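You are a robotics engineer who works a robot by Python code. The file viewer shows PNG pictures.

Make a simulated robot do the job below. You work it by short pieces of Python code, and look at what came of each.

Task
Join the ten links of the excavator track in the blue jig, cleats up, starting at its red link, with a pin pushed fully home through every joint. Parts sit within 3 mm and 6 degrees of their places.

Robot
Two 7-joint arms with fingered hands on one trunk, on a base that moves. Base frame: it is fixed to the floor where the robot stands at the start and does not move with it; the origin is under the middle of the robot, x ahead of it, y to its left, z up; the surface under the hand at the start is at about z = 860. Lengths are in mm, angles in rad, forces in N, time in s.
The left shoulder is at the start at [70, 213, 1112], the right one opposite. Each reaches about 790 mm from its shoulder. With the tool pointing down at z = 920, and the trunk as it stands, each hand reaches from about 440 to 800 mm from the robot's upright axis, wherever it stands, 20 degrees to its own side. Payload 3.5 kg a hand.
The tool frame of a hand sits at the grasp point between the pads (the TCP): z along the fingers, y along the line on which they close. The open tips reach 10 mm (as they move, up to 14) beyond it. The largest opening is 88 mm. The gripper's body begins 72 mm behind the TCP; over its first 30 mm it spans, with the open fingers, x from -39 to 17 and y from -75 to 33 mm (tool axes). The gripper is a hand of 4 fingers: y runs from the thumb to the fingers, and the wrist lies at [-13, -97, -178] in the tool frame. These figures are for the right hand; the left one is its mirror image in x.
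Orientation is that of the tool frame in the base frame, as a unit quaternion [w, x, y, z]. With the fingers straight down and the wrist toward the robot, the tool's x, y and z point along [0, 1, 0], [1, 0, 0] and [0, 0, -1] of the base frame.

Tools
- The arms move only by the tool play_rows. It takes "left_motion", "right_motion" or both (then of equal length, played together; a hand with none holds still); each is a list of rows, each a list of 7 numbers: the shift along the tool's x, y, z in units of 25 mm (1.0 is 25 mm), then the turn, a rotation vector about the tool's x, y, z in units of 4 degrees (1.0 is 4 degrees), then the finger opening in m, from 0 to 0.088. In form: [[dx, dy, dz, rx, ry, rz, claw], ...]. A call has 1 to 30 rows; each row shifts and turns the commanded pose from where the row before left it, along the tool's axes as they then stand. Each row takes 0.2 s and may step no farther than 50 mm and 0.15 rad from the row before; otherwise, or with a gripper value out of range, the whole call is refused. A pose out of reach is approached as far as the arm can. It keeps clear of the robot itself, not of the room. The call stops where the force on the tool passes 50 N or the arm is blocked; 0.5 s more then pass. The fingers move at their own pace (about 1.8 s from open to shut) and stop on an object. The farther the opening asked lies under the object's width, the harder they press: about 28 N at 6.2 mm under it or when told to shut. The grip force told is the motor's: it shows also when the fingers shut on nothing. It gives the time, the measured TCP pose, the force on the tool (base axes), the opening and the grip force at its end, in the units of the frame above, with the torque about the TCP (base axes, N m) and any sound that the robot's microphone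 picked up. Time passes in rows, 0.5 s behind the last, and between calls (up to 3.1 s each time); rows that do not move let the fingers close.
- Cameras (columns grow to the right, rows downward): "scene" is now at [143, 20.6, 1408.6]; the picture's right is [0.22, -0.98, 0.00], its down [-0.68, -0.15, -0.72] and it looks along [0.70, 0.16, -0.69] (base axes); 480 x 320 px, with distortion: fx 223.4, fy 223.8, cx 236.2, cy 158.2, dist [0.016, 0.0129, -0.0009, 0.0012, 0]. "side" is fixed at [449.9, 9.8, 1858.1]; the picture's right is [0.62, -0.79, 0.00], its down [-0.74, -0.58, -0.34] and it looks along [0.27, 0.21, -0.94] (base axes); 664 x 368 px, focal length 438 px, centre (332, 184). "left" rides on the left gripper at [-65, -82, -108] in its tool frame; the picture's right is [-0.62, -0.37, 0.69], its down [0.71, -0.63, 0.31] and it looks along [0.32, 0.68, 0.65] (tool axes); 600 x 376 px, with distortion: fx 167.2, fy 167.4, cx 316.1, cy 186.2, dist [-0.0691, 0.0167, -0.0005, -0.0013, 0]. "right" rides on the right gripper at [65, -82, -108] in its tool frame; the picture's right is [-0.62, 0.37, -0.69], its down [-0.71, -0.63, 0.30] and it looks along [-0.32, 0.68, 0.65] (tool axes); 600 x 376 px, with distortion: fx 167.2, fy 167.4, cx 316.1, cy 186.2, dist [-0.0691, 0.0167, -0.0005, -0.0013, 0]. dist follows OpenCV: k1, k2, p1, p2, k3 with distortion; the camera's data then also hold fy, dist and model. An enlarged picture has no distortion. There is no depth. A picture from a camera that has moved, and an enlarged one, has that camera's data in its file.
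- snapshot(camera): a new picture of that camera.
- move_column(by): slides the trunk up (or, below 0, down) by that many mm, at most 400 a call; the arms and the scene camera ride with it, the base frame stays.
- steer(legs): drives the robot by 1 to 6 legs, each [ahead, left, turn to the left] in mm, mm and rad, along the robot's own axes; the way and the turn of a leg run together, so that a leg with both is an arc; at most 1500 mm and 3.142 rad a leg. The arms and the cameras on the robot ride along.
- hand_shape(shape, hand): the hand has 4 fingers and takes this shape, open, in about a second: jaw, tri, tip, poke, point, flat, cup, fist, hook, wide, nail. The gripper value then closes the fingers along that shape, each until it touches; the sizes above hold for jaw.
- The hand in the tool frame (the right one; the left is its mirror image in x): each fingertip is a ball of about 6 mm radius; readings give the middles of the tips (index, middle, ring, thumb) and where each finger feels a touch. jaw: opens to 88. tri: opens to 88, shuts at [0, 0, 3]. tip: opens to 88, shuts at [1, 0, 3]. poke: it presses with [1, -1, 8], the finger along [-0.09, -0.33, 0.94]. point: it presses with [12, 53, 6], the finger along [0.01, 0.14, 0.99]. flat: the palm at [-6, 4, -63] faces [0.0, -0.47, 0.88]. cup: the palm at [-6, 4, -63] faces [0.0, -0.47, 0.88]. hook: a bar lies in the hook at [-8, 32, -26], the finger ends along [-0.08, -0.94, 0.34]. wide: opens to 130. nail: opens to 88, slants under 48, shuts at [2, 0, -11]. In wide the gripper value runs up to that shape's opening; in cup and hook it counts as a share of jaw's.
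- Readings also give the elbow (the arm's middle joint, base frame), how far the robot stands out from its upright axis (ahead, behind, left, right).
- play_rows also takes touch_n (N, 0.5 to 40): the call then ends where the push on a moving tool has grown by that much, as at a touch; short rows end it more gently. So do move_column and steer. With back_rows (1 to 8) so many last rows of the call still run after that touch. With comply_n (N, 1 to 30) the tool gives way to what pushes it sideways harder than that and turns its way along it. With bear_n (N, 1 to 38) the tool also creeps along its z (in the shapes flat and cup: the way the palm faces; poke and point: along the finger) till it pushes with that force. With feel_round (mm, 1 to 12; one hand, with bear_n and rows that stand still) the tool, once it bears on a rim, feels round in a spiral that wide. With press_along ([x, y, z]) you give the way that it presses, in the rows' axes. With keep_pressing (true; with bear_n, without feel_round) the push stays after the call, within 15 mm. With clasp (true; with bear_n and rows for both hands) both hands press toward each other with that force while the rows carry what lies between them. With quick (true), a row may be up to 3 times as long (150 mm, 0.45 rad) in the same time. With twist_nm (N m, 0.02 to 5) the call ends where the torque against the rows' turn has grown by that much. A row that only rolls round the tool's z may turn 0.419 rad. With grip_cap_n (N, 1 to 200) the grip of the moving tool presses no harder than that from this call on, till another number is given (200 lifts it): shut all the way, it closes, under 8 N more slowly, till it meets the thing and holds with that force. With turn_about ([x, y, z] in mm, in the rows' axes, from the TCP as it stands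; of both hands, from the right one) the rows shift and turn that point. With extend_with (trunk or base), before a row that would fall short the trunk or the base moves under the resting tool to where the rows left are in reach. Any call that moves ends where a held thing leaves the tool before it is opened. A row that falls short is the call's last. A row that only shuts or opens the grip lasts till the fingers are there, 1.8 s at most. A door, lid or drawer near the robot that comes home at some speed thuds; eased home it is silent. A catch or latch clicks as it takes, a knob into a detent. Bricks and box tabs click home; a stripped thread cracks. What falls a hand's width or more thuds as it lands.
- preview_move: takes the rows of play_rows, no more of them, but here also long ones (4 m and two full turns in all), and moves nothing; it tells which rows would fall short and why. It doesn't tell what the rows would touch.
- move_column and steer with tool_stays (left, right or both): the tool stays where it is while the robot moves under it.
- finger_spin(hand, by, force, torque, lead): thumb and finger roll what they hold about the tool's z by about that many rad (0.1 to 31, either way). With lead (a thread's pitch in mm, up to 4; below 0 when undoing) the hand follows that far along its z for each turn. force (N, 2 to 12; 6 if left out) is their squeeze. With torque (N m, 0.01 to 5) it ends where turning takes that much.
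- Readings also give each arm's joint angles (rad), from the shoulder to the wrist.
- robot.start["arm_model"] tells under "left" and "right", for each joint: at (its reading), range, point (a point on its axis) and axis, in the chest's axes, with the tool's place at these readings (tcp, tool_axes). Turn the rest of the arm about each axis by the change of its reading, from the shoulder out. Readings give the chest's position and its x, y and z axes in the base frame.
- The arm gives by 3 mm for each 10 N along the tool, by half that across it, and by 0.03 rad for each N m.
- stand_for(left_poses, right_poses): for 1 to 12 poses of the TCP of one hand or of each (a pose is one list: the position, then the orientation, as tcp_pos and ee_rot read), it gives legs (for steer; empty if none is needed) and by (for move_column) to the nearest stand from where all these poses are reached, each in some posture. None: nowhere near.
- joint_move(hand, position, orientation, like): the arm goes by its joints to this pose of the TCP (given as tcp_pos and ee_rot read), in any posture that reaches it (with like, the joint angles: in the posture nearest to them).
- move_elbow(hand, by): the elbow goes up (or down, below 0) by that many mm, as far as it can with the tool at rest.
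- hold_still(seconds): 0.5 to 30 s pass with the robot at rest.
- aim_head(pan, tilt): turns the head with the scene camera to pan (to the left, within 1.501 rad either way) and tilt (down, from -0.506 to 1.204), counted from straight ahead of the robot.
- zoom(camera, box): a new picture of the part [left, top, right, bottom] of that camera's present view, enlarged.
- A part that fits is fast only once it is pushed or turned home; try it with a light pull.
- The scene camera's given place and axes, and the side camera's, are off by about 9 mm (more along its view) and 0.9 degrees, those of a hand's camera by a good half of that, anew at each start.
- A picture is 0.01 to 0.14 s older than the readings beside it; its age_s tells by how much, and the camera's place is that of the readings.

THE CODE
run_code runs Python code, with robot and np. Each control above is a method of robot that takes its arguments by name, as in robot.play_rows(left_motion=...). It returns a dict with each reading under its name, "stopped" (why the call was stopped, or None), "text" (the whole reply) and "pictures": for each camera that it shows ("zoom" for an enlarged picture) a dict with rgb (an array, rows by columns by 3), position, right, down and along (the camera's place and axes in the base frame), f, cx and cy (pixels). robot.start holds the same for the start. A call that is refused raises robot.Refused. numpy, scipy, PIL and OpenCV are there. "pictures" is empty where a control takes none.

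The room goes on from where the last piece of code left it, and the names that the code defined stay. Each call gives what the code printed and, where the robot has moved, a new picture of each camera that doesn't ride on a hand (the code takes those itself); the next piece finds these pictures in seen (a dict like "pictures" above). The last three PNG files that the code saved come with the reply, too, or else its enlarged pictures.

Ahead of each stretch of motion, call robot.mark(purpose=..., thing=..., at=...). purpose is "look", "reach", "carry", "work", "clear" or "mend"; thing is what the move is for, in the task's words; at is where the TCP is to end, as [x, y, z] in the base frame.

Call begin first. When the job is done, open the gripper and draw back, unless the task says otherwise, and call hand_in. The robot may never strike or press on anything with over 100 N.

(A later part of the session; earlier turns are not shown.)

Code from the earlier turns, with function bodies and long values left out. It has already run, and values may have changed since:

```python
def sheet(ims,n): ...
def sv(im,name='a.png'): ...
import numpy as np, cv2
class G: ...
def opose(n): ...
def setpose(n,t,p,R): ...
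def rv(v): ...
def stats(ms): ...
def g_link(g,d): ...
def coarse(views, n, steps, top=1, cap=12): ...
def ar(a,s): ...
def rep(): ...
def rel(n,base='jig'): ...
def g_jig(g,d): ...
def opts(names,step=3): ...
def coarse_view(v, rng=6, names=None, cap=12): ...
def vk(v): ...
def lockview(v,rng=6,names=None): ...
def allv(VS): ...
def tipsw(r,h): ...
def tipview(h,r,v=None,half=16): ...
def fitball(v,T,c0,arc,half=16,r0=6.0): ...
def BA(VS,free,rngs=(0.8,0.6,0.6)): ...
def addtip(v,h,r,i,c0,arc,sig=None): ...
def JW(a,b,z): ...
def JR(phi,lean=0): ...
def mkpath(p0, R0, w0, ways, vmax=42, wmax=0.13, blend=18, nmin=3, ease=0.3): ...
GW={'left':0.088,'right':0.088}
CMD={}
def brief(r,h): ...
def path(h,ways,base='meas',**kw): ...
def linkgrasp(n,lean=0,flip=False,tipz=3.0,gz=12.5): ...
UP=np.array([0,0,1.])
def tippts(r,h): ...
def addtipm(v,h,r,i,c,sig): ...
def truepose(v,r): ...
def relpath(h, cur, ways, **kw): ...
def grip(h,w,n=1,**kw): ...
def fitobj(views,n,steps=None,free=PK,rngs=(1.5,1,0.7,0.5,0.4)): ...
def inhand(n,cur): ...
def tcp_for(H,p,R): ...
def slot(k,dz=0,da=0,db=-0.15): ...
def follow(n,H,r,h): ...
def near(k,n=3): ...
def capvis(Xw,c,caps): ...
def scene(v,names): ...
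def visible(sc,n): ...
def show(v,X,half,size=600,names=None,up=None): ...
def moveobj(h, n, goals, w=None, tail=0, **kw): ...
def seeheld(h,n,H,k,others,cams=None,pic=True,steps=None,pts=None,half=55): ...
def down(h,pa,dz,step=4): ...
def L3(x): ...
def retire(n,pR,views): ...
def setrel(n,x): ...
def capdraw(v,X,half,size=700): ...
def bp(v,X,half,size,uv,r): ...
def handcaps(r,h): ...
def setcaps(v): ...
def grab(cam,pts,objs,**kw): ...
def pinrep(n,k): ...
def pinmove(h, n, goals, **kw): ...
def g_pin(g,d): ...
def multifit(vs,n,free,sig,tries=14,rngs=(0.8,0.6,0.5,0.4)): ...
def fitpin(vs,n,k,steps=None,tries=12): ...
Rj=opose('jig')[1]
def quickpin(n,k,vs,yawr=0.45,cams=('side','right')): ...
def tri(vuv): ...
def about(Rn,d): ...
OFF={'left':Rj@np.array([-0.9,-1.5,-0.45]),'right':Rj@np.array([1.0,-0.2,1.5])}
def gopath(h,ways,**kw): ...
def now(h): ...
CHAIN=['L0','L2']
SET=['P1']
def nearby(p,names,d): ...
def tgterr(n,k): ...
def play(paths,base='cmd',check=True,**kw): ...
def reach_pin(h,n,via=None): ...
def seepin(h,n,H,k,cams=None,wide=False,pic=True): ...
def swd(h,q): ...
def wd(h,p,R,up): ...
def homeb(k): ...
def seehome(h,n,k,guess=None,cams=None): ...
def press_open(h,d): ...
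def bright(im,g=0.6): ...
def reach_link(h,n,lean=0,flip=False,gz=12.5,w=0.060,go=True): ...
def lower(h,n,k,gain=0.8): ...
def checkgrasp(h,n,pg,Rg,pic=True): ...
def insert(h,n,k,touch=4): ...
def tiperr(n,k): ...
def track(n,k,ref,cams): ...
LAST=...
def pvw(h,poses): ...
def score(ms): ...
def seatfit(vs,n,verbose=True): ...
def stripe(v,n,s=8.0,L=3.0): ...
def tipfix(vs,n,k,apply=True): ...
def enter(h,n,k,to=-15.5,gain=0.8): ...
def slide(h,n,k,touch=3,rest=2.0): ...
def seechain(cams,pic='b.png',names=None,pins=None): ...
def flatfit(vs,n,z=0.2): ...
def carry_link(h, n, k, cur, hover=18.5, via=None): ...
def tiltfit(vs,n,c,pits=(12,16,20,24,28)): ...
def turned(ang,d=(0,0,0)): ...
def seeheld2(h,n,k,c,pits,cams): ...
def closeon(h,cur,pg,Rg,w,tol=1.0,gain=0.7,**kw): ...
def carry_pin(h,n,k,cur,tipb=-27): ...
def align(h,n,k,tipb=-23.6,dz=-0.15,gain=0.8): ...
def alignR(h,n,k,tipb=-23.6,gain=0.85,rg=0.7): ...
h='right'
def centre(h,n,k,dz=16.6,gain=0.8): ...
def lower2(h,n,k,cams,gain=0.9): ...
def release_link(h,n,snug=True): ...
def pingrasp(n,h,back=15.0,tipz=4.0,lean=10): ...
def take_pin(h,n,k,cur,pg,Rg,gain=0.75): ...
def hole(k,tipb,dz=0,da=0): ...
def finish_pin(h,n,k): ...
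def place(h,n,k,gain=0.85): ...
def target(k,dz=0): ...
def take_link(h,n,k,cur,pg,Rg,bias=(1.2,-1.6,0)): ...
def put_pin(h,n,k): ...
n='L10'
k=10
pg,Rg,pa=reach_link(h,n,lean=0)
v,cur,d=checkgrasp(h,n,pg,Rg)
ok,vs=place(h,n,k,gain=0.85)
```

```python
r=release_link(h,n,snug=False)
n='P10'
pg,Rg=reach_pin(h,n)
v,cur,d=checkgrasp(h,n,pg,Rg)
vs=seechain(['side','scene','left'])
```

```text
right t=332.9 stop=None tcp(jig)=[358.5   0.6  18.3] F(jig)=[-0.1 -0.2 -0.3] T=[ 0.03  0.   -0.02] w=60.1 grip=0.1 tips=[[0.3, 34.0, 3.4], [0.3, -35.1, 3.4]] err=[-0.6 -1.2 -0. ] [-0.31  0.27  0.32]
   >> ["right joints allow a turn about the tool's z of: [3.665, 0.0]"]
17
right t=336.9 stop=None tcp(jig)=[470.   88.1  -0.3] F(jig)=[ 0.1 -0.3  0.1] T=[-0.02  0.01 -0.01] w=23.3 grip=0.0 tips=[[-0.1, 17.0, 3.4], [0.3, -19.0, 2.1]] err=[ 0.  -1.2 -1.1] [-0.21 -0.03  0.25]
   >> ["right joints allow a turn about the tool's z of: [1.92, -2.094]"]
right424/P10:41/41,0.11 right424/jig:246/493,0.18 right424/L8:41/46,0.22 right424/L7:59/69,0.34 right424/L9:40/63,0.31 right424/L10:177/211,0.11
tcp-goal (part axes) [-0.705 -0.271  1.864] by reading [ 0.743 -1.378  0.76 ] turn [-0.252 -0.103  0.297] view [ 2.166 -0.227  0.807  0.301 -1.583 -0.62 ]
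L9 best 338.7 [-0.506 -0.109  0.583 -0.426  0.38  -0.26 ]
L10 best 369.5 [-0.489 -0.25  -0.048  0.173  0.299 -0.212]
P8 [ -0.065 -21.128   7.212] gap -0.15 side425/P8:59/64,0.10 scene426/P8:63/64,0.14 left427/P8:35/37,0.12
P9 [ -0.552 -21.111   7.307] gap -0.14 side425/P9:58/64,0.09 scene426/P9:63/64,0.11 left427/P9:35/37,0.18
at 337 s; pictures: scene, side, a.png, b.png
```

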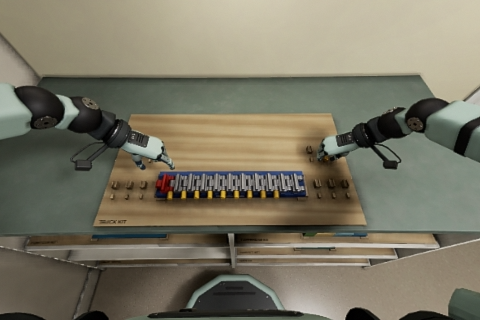

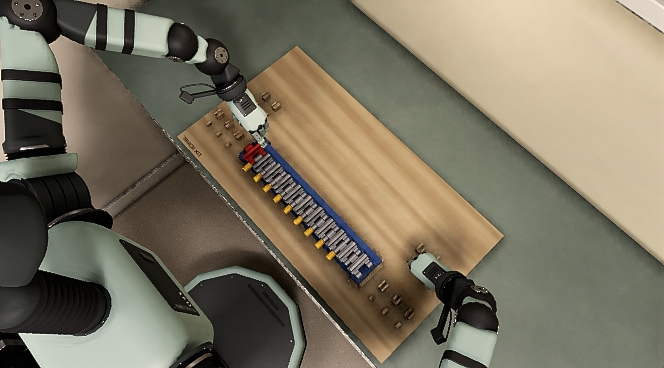

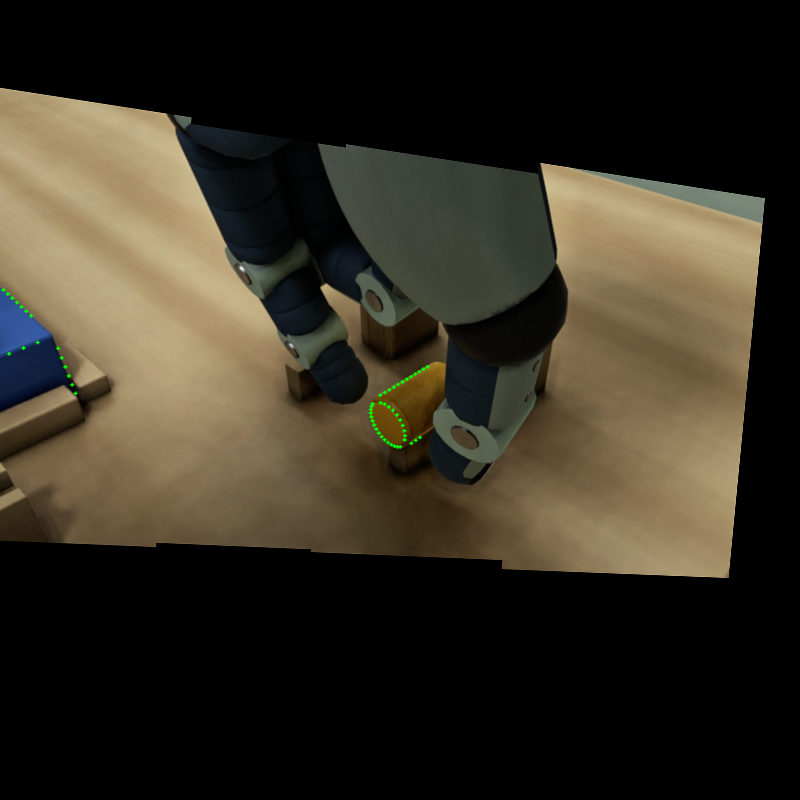

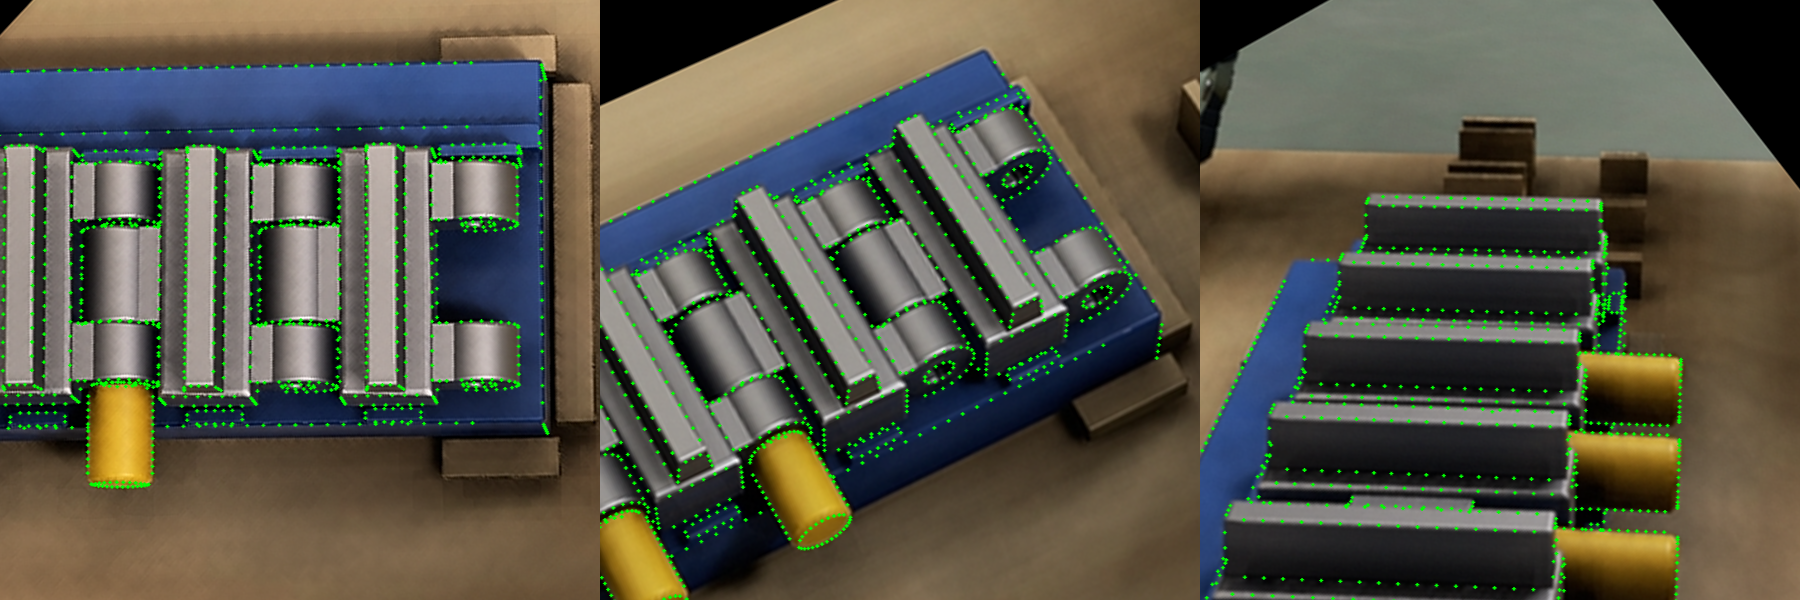

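```python
vs=take_pin(h,n,k,cur,pg,Rg,gain=0.65)
e=tipfix(vs,n,k)
cur=truepose(vs[0],LAST); p,R=opose(n); print('15 behind in hand',cur[1].T@(p-15*R[:,1]-cur[0]),'axis',cur[1].T@R[:,1])
```

```text
right t=338.3 stop=None tcp(jig)=[470.7  88.3  -1.8] F(jig)=[1.  0.5 0.1] T=[ 0.01 -0.02  0.  ] w=6.4 grip=4.9 tips=[[1.2, 9.2, 4.1], [0.2, -12.5, 3.3]] err=[ 0.2 -1.2 -1.4] [-0.21 -0.03  0.25]
   >> ['right_touch: [[-0.1, 5.3, 2.6], -, -, [-0.9, -7.1, 3.1]]', "right joints allow a turn about the tool's z of: [1.92, -2.094]"]
14 tip path: [470 148  -3] [470 148  10] [470 144  28] [467 116  29] [463  82  29] [460  49  29] [456  16  28] [452 -18  28] [434 -34  26] [401 -34  22] [371 -34  19] [350 -34  16] [342 -30  10] [341 -27   8]
right t=341.4 stop=None tcp(jig)=[341.6 -88.7  12.6] F(jig)=[-0.8 -0.   0.1] T=[-0.01  0.01  0.01] w=5.8 grip=5.3 tips=[[1.2, 9.2, 4.1], [0.2, -12.5, 3.3]] err=[-0.3 -3.3  0.2] [-0.29  0.08  0.45]
   >> ['right_touch: [[0.1, 5.3, 3.0], -, -, [0.0, -6.2, 3.3]]', "right joints allow a turn about the tool's z of: [0.175, -1.396]"]
[np.float64(110.3), np.float64(103.8), np.float64(111.0)] right428/P10:16/33,0.21 side429/P10:37/38,0.07 left430/P10:89/92,0.09
P10 tip da=-1.22 b=-28.55 z=7.21 | rear da=1.76 b=-91.58 z=7.36 | face b=-71.10 yaw=2.7 up=-0.1
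hole da [-0.61  0.    8.1 ]
stripe side -0.23 (w 2.0, 245) other 1.00 (w 1.0, 183)
tip off hole [ -0.43  -28.538  -0.961]
15 behind in hand [ 1.221 -1.483  5.056] axis [-0.978  0.03   0.206]
at 341 s; pictures: scene, side, a.png, b.png
```

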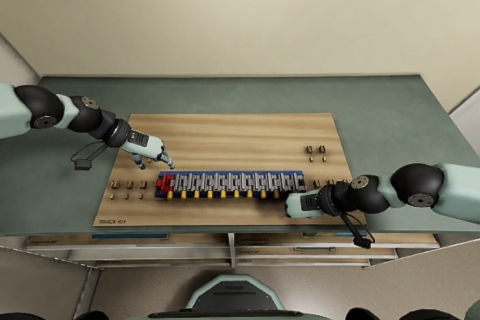

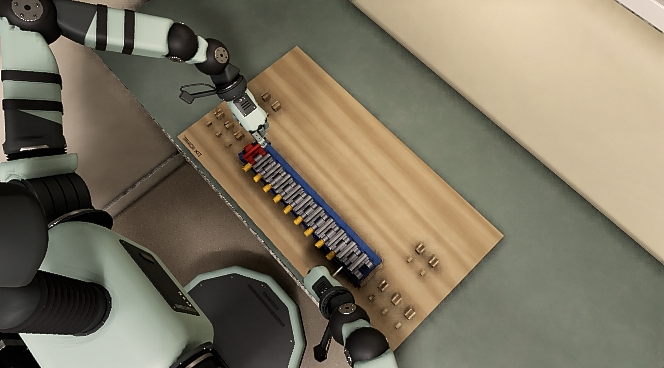

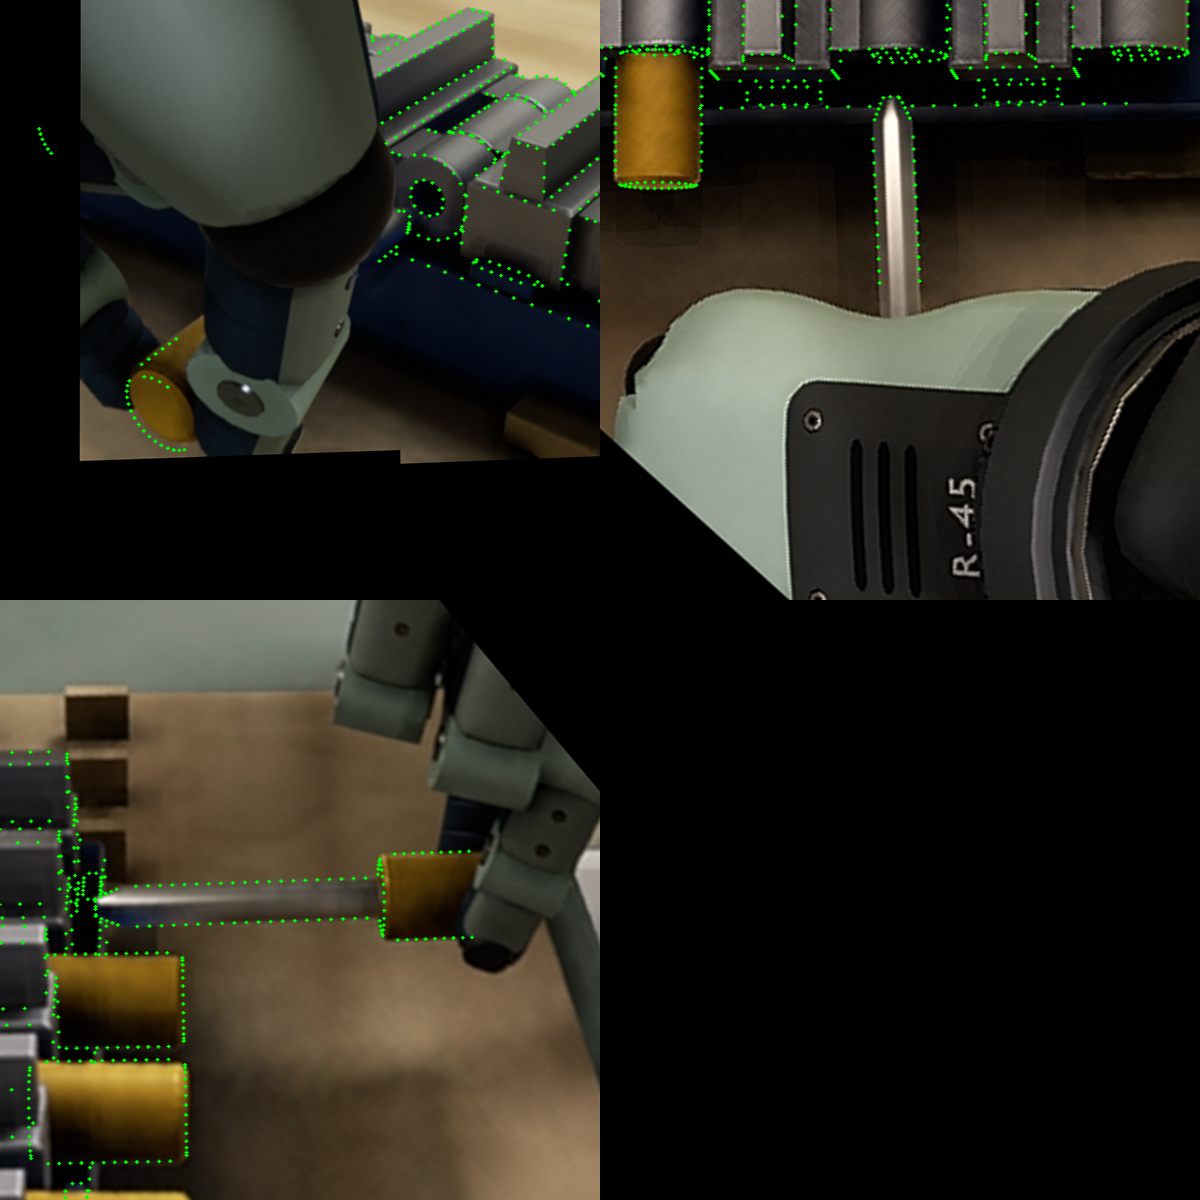

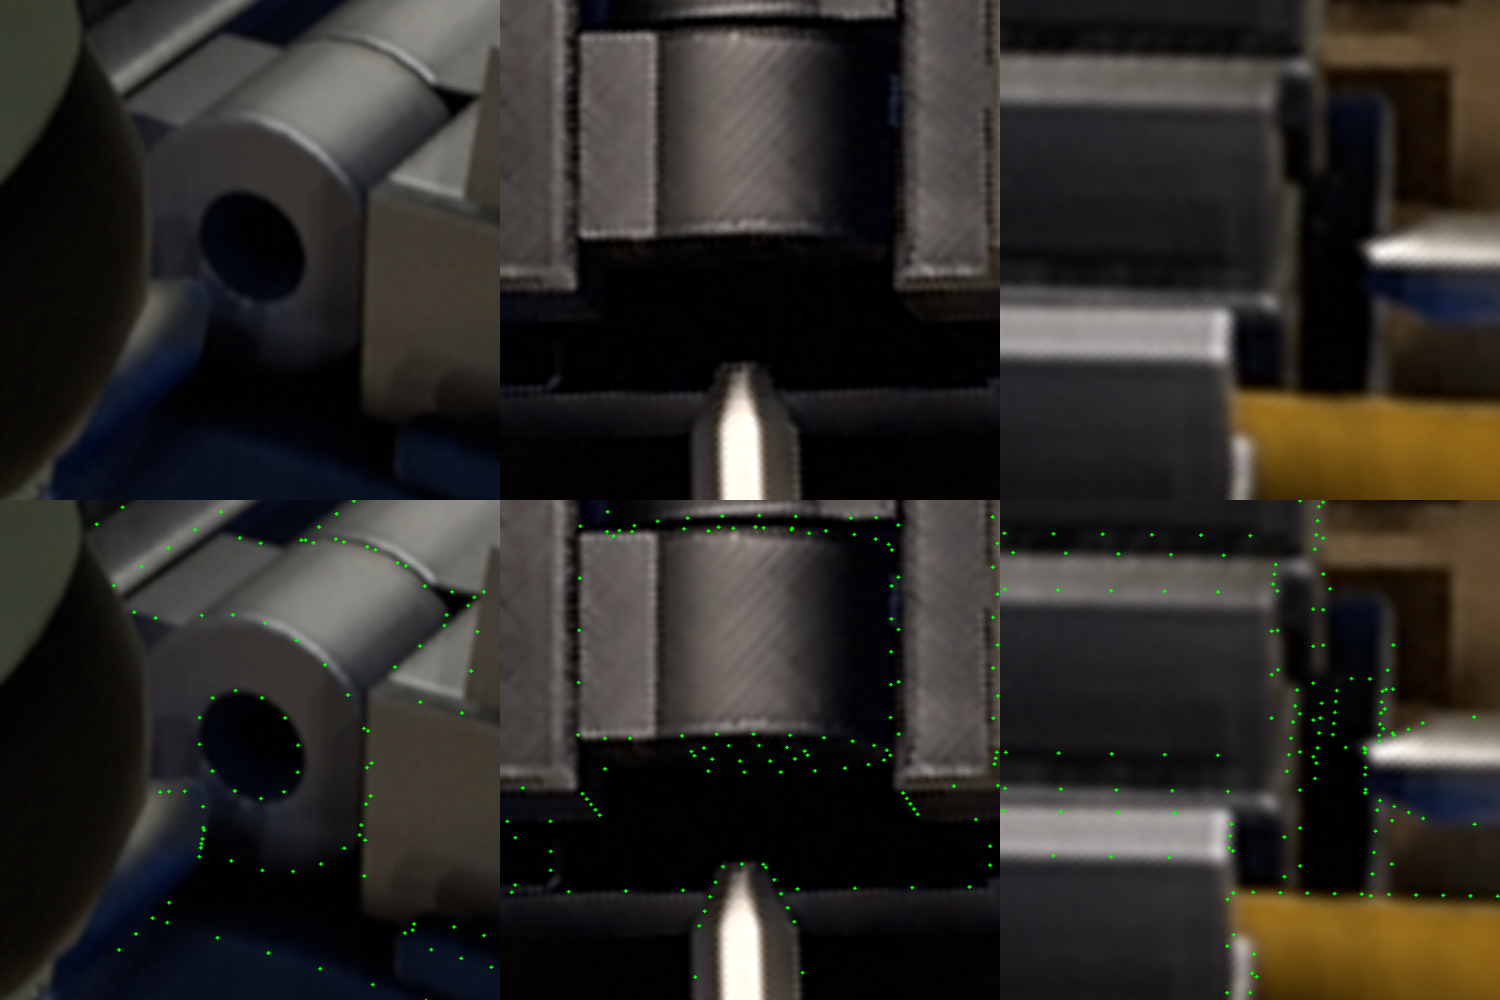

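```python
setpose('L9','link',JW(324-0.506,-0.109,0.2),rv([0,0,np.radians(-0.426)])@Rj)
vs=alignR(h,n,k,tipb=-23.8,gain=0.6,rg=0.7)
```

```text
right t=342.3 stop=None tcp(jig)=[340.5 -82.2  12.9] F(jig)=[ 0.2 -0.1  0. ] T=[-0.    0.03 -0.01] w=5.8 grip=4.8 tips=[[1.2, 9.2, 4.1], [0.2, -12.5, 3.3]] err=[ 0.2 -1.5  0.1] [0.04 0.17 0.5 ]
   >> ['right_touch: [[0.6, 5.3, 3.2], -, -, [-0.2, -7.6, 2.8]]', "right joints allow a turn about the tool's z of: [0.175, -1.396]"]
[np.float64(97.5), np.float64(99.0), np.float64(98.4)] right431/P10:20/33,0.07 side432/P10:34/38,0.11 left433/P10:77/84,0.11
P10 tip da=-0.38 b=-22.66 z=7.88 | rear da=-0.19 b=-85.76 z=7.56 | face b=-65.26 yaw=0.2 up=0.3
hole da [-0.61  0.    8.1 ]
stripe side -0.35 (w 1.9, 241) other 1.07 (w 1.0, 173)
tip off hole [  0.272 -22.657  -0.239]
at 342 s; pictures: scene, side, b.png
```

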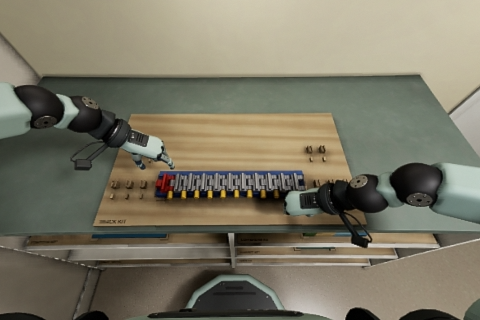

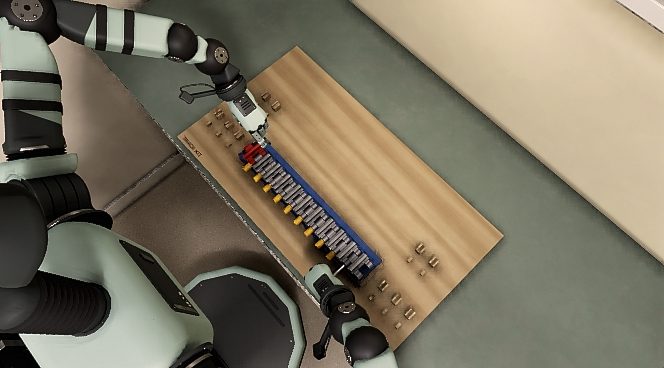

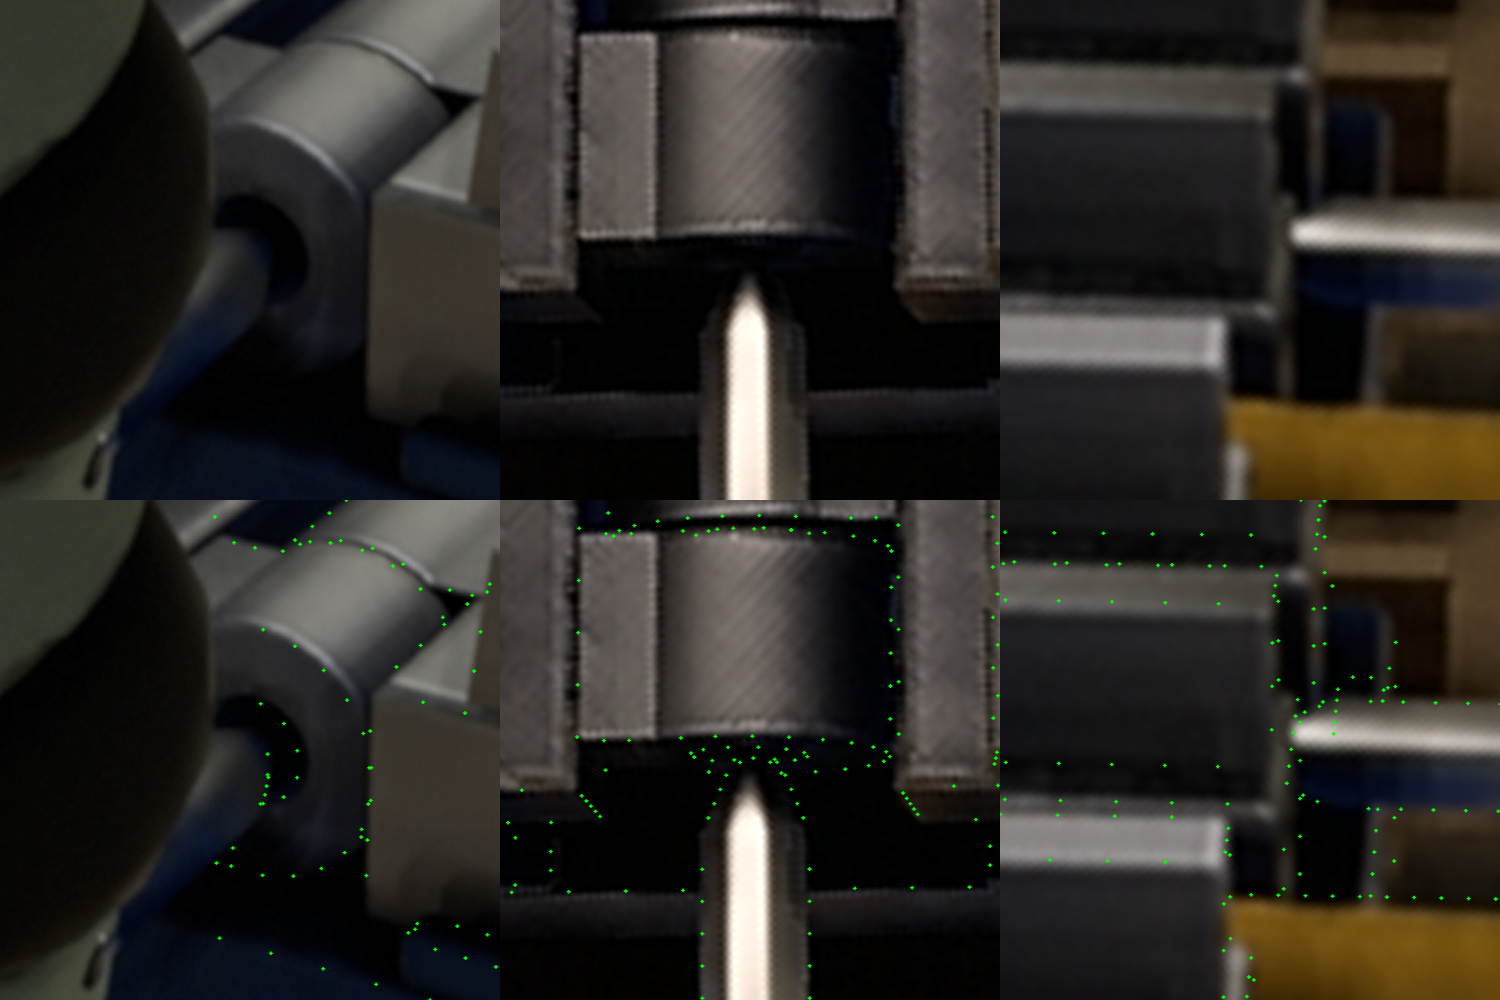

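```python
e=enter(h,n,k,to=-15.5,gain=0.6); print(e)
if e[1]>-18.2 and np.hypot(e[0],e[2])<1.6: print(finish_pin(h,n,k))
```

```text
right t=343.3 stop=None tcp(jig)=[339.2 -75.6  13.5] F(jig)=[ 0.2 -0.9  0.2] T=[ 0.02  0.01 -0.01] w=5.8 grip=5.7 tips=[[1.2, 9.2, 4.1], [0.2, -12.5, 3.3]] err=[-0.9 -2.1  0.7] [0.04 0.17 0.5 ]
   >> ['right_touch: [[-0.5, 4.6, 2.8], -, -, [-0.3, -6.5, 2.9]]', "right joints allow a turn about the tool's z of: [0.349, -1.396]"]
right434/P10:23/32,0.13 side435/P10:24/24,0.05 left436/P10:75/77,0.12
P10 tip da=-0.84 b=-15.93 z=8.20 | rear da=0.16 b=-79.02 z=8.82 | face b=-58.52 yaw=0.9 up=-0.6
[ -0.226 -15.932   0.102]
head off [0.686 0.663]
right t=345.2 stop=None tcp(jig)=[339.7 -40.8  13. ] F(jig)=[ 0.2 -0.2  0.8] T=[ 0.   -0.01  0.  ] w=5.8 grip=5.2 tips=[[1.2, 9.2, 4.1], [0.2, -12.5, 3.3]] err=[ 0.2 -1.5  0.7] [0.04 0.17 0.5 ]
   >> ['right_touch: [[1.5, 4.1, 2.3], -, -, [-0.5, -6.9, 3.1]]', "right joints allow a turn about the tool's z of: [0.698, -1.745]"]
travel 34.9 of 34.3
right437/P10:29/29,0.04 left439/P10:15/16,0.15
P10 face [ -0.371 -24.131   8.102] home -22.24
right t=345.8 stop=None tcp(jig)=[340.2 -37.8  12.6] F(jig)=[-0.1 -0.6 -0.4] T=[ 0.02 -0.02 -0.02] w=5.8 grip=4.9 tips=[[1.2, 9.2, 4.1], [0.2, -12.5, 3.3]] err=[ 0.6 -2.2  0.3] [-0.07  0.17  0.5 ]
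   >> ['right_touch: [[1.0, 5.4, 2.4], -, -, [0.8, -7.5, 2.8]]', "right joints allow a turn about the tool's z of: [0.873, -1.745]"]
right t=347.8 stop=None tcp(jig)=[339.9 -41.7  13.3] F(jig)=[0.1 1.1 0.7] T=[ 0.   -0.02  0.01] w=21.7 grip=0.1 tips=[[0.0, 16.0, 3.3], [0.2, -16.4, 2.0]] err=[ 0.4 -3.1  0. ] [0.04 0.17 0.5 ]
   >> ["right joints allow a turn about the tool's z of: [0.698, -1.745]"]
right440/P10:26/26,0.06 left442/P10:17/17,0.15
P10 face [ -0.335 -21.087   7.006] home -22.24
True
at 348 s; pictures: scene, side, a.png
```

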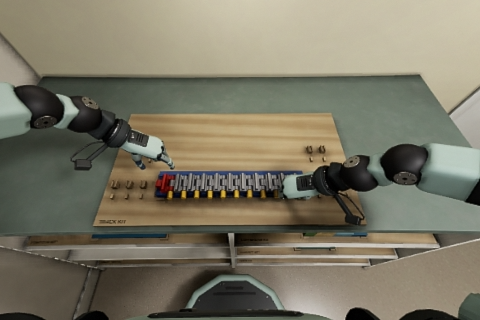

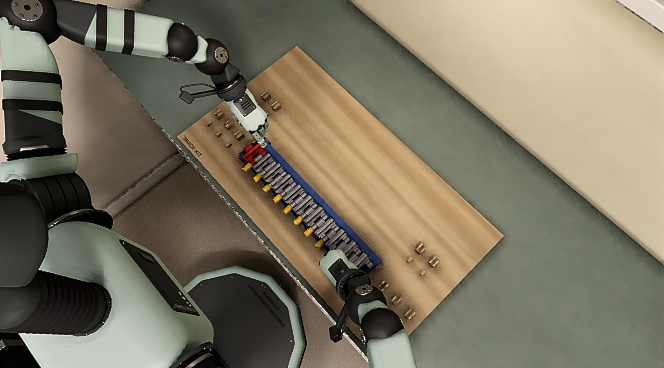

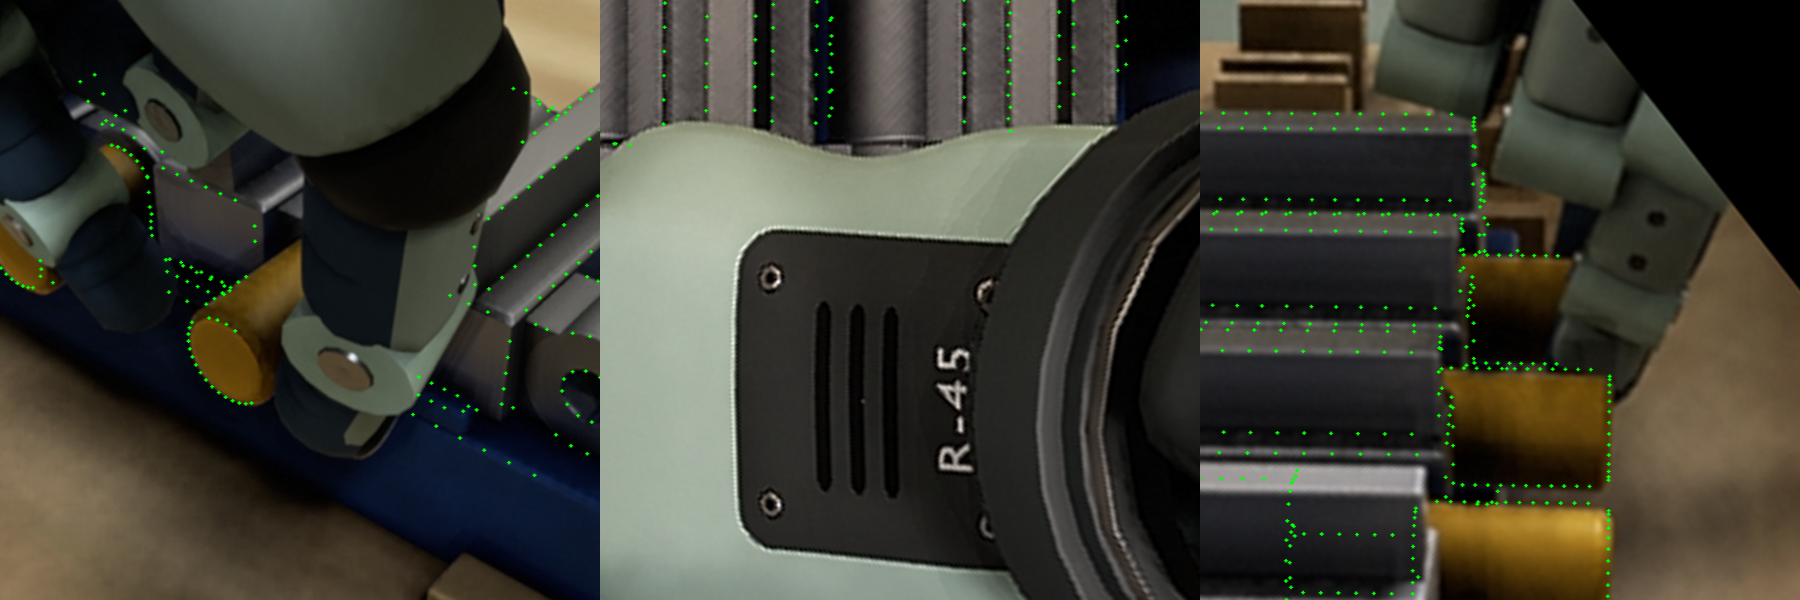

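```python
def survey(js,cams=('side','scene'),pic='a.png'):
    ims=[]; res={}
    for j in js:
        ls=CHAIN[max(0,j-2):j+2]; ps=SET[max(0,j-2):j+1]; n_=SET[j-1]
        vs=[grab(c,np.vstack([opts(CHAIN[j-1:j+1]+[n_]),near(j,4)]),ls+ps+['jig'],pad=5) for c in cams]
        for v in vs: lockview(v,3,names=['jig'])
        for x in CHAIN[j-1:j+1]:
            i=CHAIN.index(x); q=rel(x); setpose(x,'link',JW(36*i-0.4*(i>0),0.2,0.2),Rj); fitobj(vs,x,[ar(1,0.5),ar(1,0.5),[0],[0],[0],[0]],free=['x','y','yaw'],rngs=(0.8,0.6,0.5,0.4))
        setpose(n_,'pin',hole(j,homeb(j)+42.6,dz=-0.5)[0],Rj); coarse(vs,n_,[ar(1,0.5),ar(3,0.5),[0],[0],[0],[0]],cap=4); ms=fitobj(vs,n_,free=['x','y'],rngs=(0.8,0.6,0.5))
        x=rel(n_)[:3]-[36*j-18,0,0]; res[j]=homeb(j)-x[1]
        print(j,'prev',(rel(CHAIN[j-1])-[36*j-36,0,0,0,0,0])[[0,1,3]],'link',(rel(CHAIN[j])-[36*j,0,0,0,0,0])[[0,1,3]],'pin',x[:2],'gap %.2f'%res[j],stats(ms))
        ims.append(show(vs[0],JW(36*j-18,-22,8),16,360,names=[]))
    sv(sheet(ims,5),pic); return res
res=survey(range(1,9))
```

```text
1 prev [-0.285 -0.212 -0.191] link [ 0.053 -0.35   0.444] pin [ -0.326 -23.612] gap 1.34 side443/P1:60/63,0.18 scene444/P1:64/64,0.14
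2 prev [-0.081 -0.28   0.55 ] link [-0.563  0.409  0.279] pin [  0.289 -22.762] gap 0.66 side445/P2:58/61,0.37 scene446/P2:64/64,0.21
3 prev [-0.705  0.31   0.338] link [-0.648  0.221  0.05 ] pin [ -0.668 -22.142] gap 0.56 side447/P3:62/67,0.32 scene448/P3:64/64,0.23
4 prev [-0.673  0.261  0.059] link [-0.987  0.695 -0.139] pin [ -0.705 -22.858] gap 1.14 side449/P4:47/64,0.27 scene450/P4:63/64,0.20
5 prev [-1.138  0.73  -0.023] link [-1.097  0.694  0.034] pin [ -1.105 -21.851] gap 0.57 side451/P5:61/65,0.17 scene452/P5:64/64,0.57
6 prev [-1.003  0.755 -0.04 ] link [-0.981  0.762 -0.019] pin [ -0.98 -21.34] gap 0.08 side453/P6:60/64,0.14 scene454/P6:64/64,0.10
7 prev [-1.024  0.815 -0.041] link [-0.429  0.802 -0.055] pin [ -1.168 -21.164] gap -0.03 side455/P7:60/64,0.12 scene456/P7:62/64,0.10
8 prev [-0.53   0.833 -0.124] link [-0.923  0.78  -0.038] pin [ -0.419 -21.257] gap 0.05 side457/P8:60/64,0.10 scene458/P8:64/64,0.09
at 348 s; pictures: a.png
```

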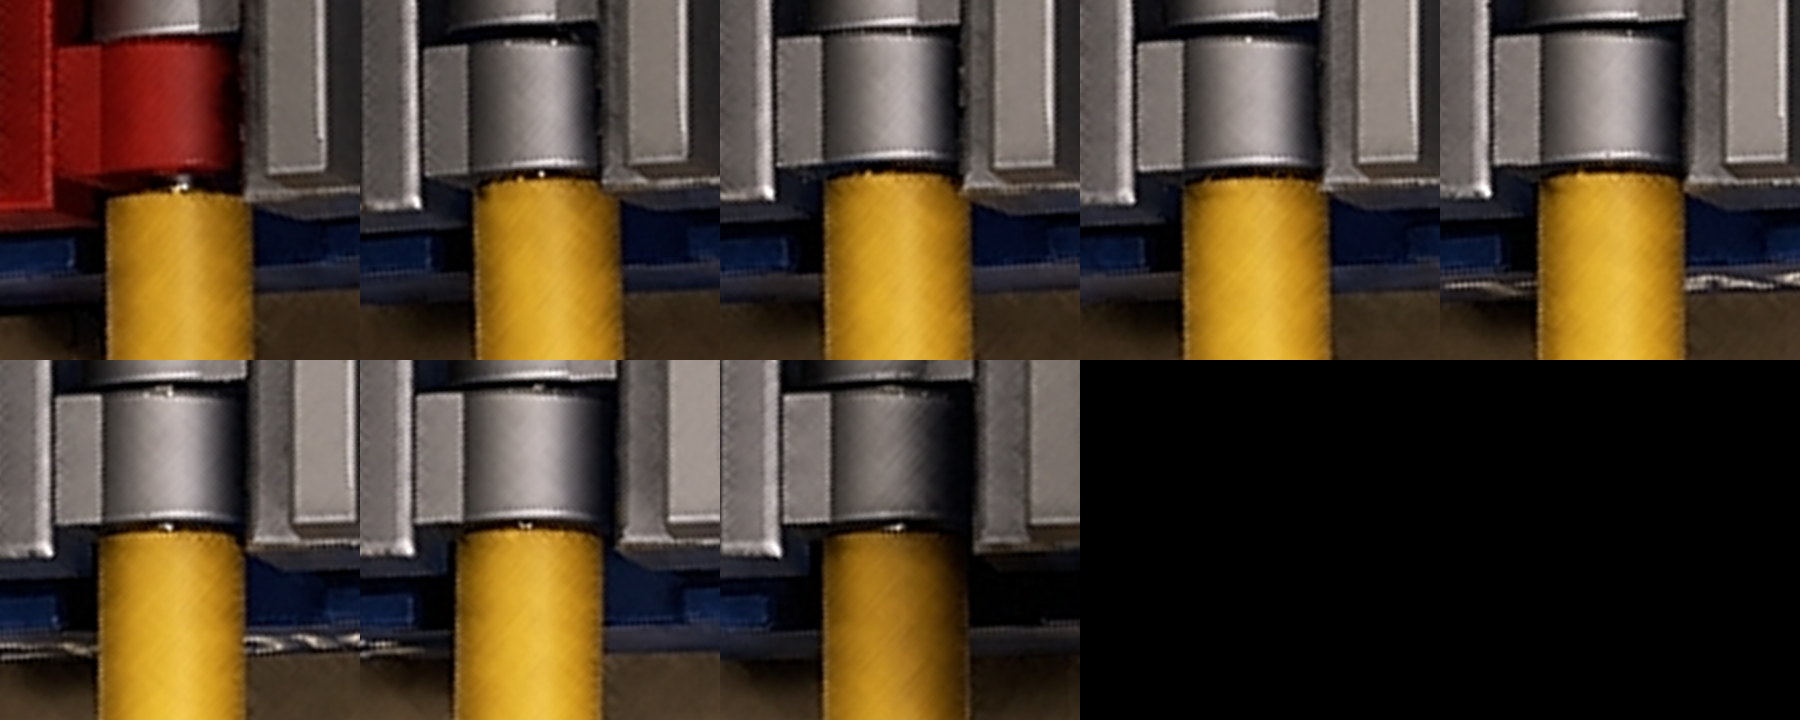

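```python
def survey2(js,cams):
    for j in js:
        ls=CHAIN[max(0,j-2):j+2]; ps=SET[max(0,j-2):j+1]; n_=SET[j-1]
        vs=[grab(c,np.vstack([opts(CHAIN[j-1:j+1]+[n_]),near(j,4)]),ls+ps+['jig'],pad=5) for c in cams]
        for v in vs: lockview(v,3,names=['jig']+CHAIN[j-1:j+1])
        out=[]
        for b0,z0 in ((0,-0.3),(-1,-0.3),(0,-0.9),(0.5,0.2)):
            setpose(n_,'pin',hole(j,homeb(j)+42.6+b0,dz=z0)[0],Rj); ms=fitobj(vs,n_,free=['x','y','z'],rngs=(1,0.8,0.6,0.5)); ms=fitobj(vs,n_,free=['x','y','z','yaw','roll'],rngs=(0.5,0.4)); out.append((score(ms),opose(n_),stats(ms)))
        b=max(out,key=lambda x:x[0]); setpose(n_,'pin',*b[1]); x=rel(n_)-[36*j-18,0,0,0,0,0]
        print(j,x,'gap %.2f'%(homeb(j)-x[1]),b[0],b[2])
survey2(range(1,7),('side','scene','left'))
```

```text
1 [ -0.407 -23.251   7.513  -0.408   0.      1.463] gap 0.98 137.9 side459/P1:60/63,0.07 scene460/P1:64/64,0.09 left461/P1:44/48,0.12
2 [  0.105 -22.246   7.417   0.729   0.      1.46 ] gap 0.14 136.7 side462/P2:60/63,0.07 scene463/P2:64/64,0.09 left464/P2:44/48,0.11
3 [ -0.713 -21.518   7.353   0.052   0.      1.225] gap -0.07 135.7 side465/P3:60/64,0.08 scene466/P3:63/64,0.07 left467/P3:39/42,0.10
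4 [ -0.808 -21.879   7.52   -0.01    0.      1.225] gap 0.16 132.5 side468/P4:62/66,0.10 scene469/P4:64/64,0.12 left470/P4:38/42,0.07
5 [ -1.115 -21.411   7.492  -0.54    0.      1.089] gap 0.13 125.8 side471/P5:60/64,0.08 scene472/P5:64/64,0.14 left473/P5:37/40,0.08
6 [ -0.975 -21.165   7.437  -0.595   0.      1.353] gap -0.09 119.6 side474/P6:60/64,0.10 scene475/P6:63/64,0.14 left476/P6:35/37,0.08
at 348 s; pictures: 2438_zoom.png, 2440_zoom.png, 2441_zoom.png
```

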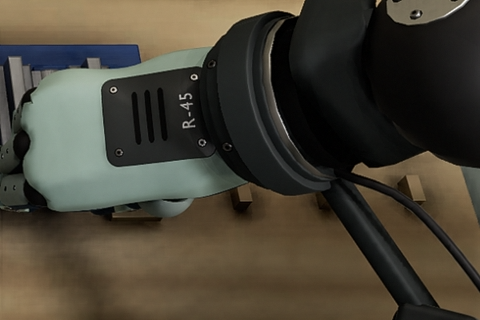

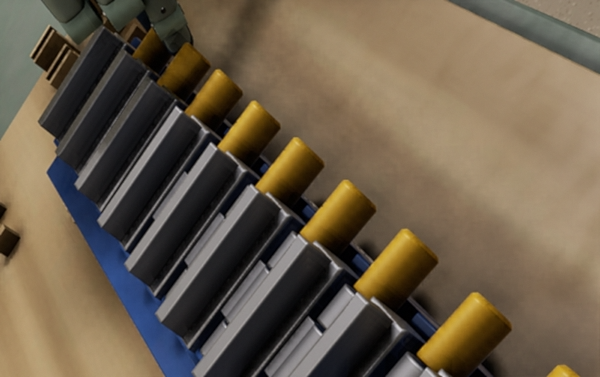

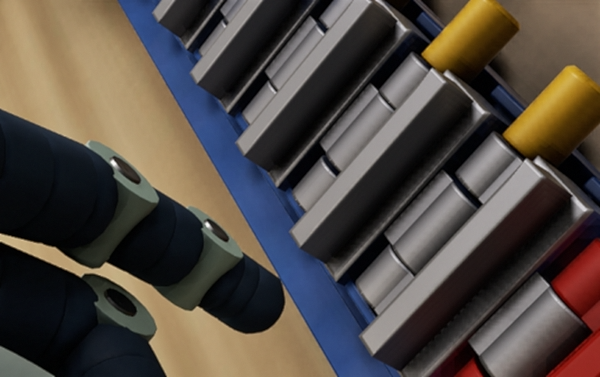

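```python
p,R=now('right'); pb=p-3*Rj[:,1]; w0=GW['right']; endR=JW(430,-50,120)
paR=gopath('right',[(pb+10*UP,R,w0),(pb+28*UP,R,w0),(JW(350,-48,60),R,0.062),(endR,JR(90,-5),0.062)],vmax=32,wmax=0.145,blend=14,ease=0.25)
Rp=JR(-90,10); tipT=np.array([-0.1,36.6,2.9]); T=lambda b,z=7.5: JW(17.6,b,z)-Rp@tipT
paL=gopath('left',[(T(-62,48),Rp,0.062),(T(-60,16),Rp,0.062),(T(-55.5),Rp,0.062)],vmax=30,wmax=0.12,blend=12,ease=0.25)
print(len(paR),len(paL),[np.round(Rj.T@(p_+OFF['left']+R_@tipT-JW(0,0,0))).astype(int).tolist() for p_,R_,w_ in paL])
robot.mark(purpose='reach',thing='pin',at=L3(T(-55.5)))
r=play({'left':paL,'right':paR},grip_cap_n=200)
v=grab('left',np.vstack([opts(['L0','L2','L1','P1','P2','P3']),tippts(LAST,'left')]),['L0','L2','L1','P1','P2','P3','jig'],pad=6); lockview(v,4,names=['jig','L0','L2','L1','P1','P2','P3'])
cur=truepose(v,LAST); print('index',Rj.T@(cur[0]+cur[1]@np.array(LAST['left_fingertips'][0])-JW(0,0,0)))
vS=grab('side',np.vstack([opts(['L0','L2','P1']),tippts(LAST,'left')]),['L0','L2','P1','jig'],pad=8)
sv(sheet([show(v,JW(17.6,-40,8),45,600),show(vS,JW(17.6,-40,8),45,600,names=[])],2),'a.png')
```

```text
7 6 [[26, 11, 65], [23, -14, 59], [20, -41, 53], [18, -61, 41], [18, -59, 16], [18, -56, 8]]
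left t=350.4 stop=None tcp(jig)=[-18.4 -55.1  10.6] F(jig)=[ 0.6  0.7 -0.2] T=[-0.01 -0.01  0.04] w=63.3 grip=0.2 tips=[[-0.1, 36.6, 2.9], [-0.1, -38.2, 3.1]] err=[0.9 0.2 2.1] [-0.1   0.    0.02]
right t=350.4 stop=None tcp(jig)=[430.9 -51.  122.1] F(jig)=[ 0.1  0.6 -0.3] T=[ 0.02 -0.04  0.02] w=59.9 grip=0.1 tips=[[0.6, 36.1, 2.7], [0.7, -37.7, 2.4]] err=[-0.2 -1.   1.2] [-0.06  0.06  0.05]
   >> ["left joints allow a turn about the tool's z of: [1.571, -0.873]", "right joints allow a turn about the tool's z of: [0.873, -0.873]"]
index [ 18.302 -53.638   6.318]
at 350 s; pictures: scene, side, a.png
```

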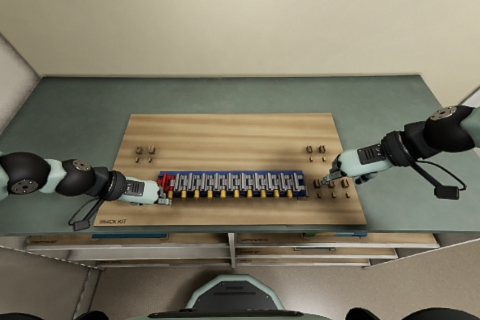

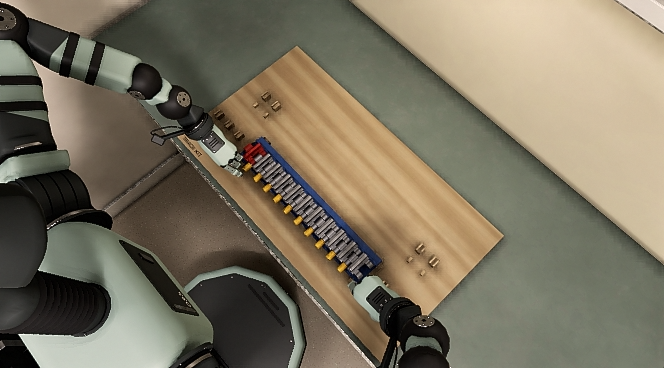

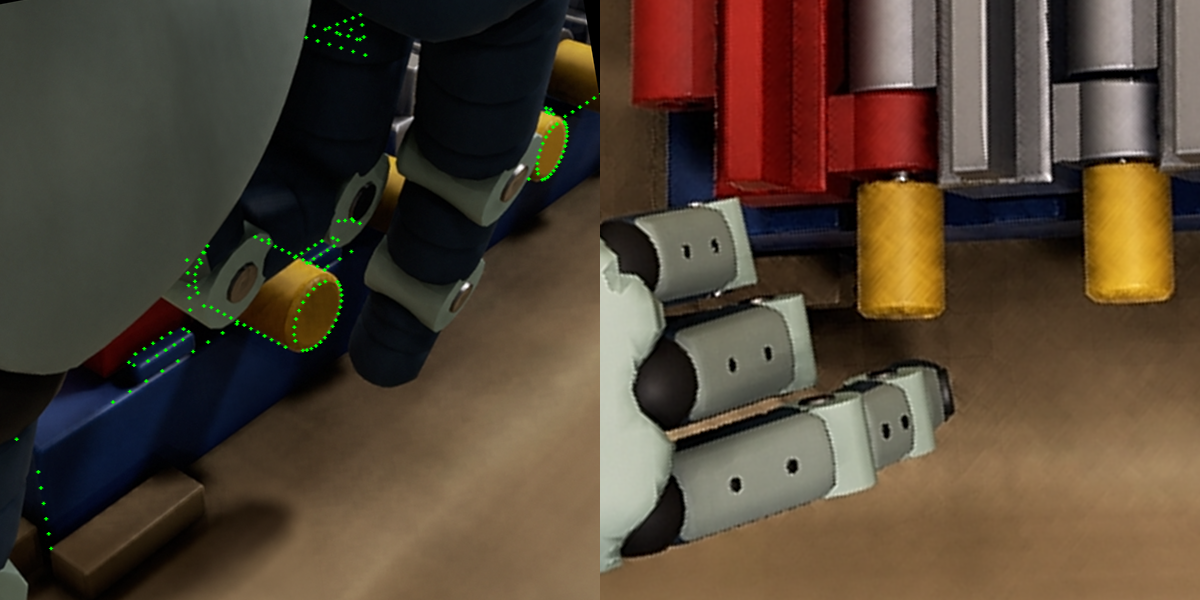

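```python
h='left'; pc,Rc=CMD[h]; w=GW[h]
robot.mark(purpose='work',thing='pin',at=L3(now(h)[0]+8*Rj[:,1]))
r=play({h:[(pc+Rj@[-0.6,d,0.5],Rc,w) for d in (4,6.5,8,9.5)]},check=False,touch_n=3)
survey2([1],('side','left'))
vS=grab('side',np.vstack([opts(['L0','L2','P1']),tippts(LAST,'left')]),['L0','L2','P1','jig'],pad=8)
sv(show(vS,JW(17.6,-36,8),45,800,names=[]),'a.png')
```

```text
left t=351.5 stop=None tcp(jig)=[-19.6 -45.6  11.8] F(jig)=[ 0.  -1.4  0.6] T=[-0.04 -0.03 -0.03] w=63.3 grip=0.0 tips=[[-0.1, 36.6, 2.9], [-0.1, -38.2, 3.1]] err=[0.2 0.2 2.8] [-0.33 -0.02  0.02]
   >> ['left_touch: [[4.7, 38.5, 5.3], -, -, -]', "left joints allow a turn about the tool's z of: [1.571, -0.873]"]
1 [ -0.287 -22.296   7.904  -0.112   0.      1.403] gap 0.02 61.2 side479/P1:39/41,0.05 left480/P1:34/36,0.11
at 351 s; pictures: scene, side, a.png
```

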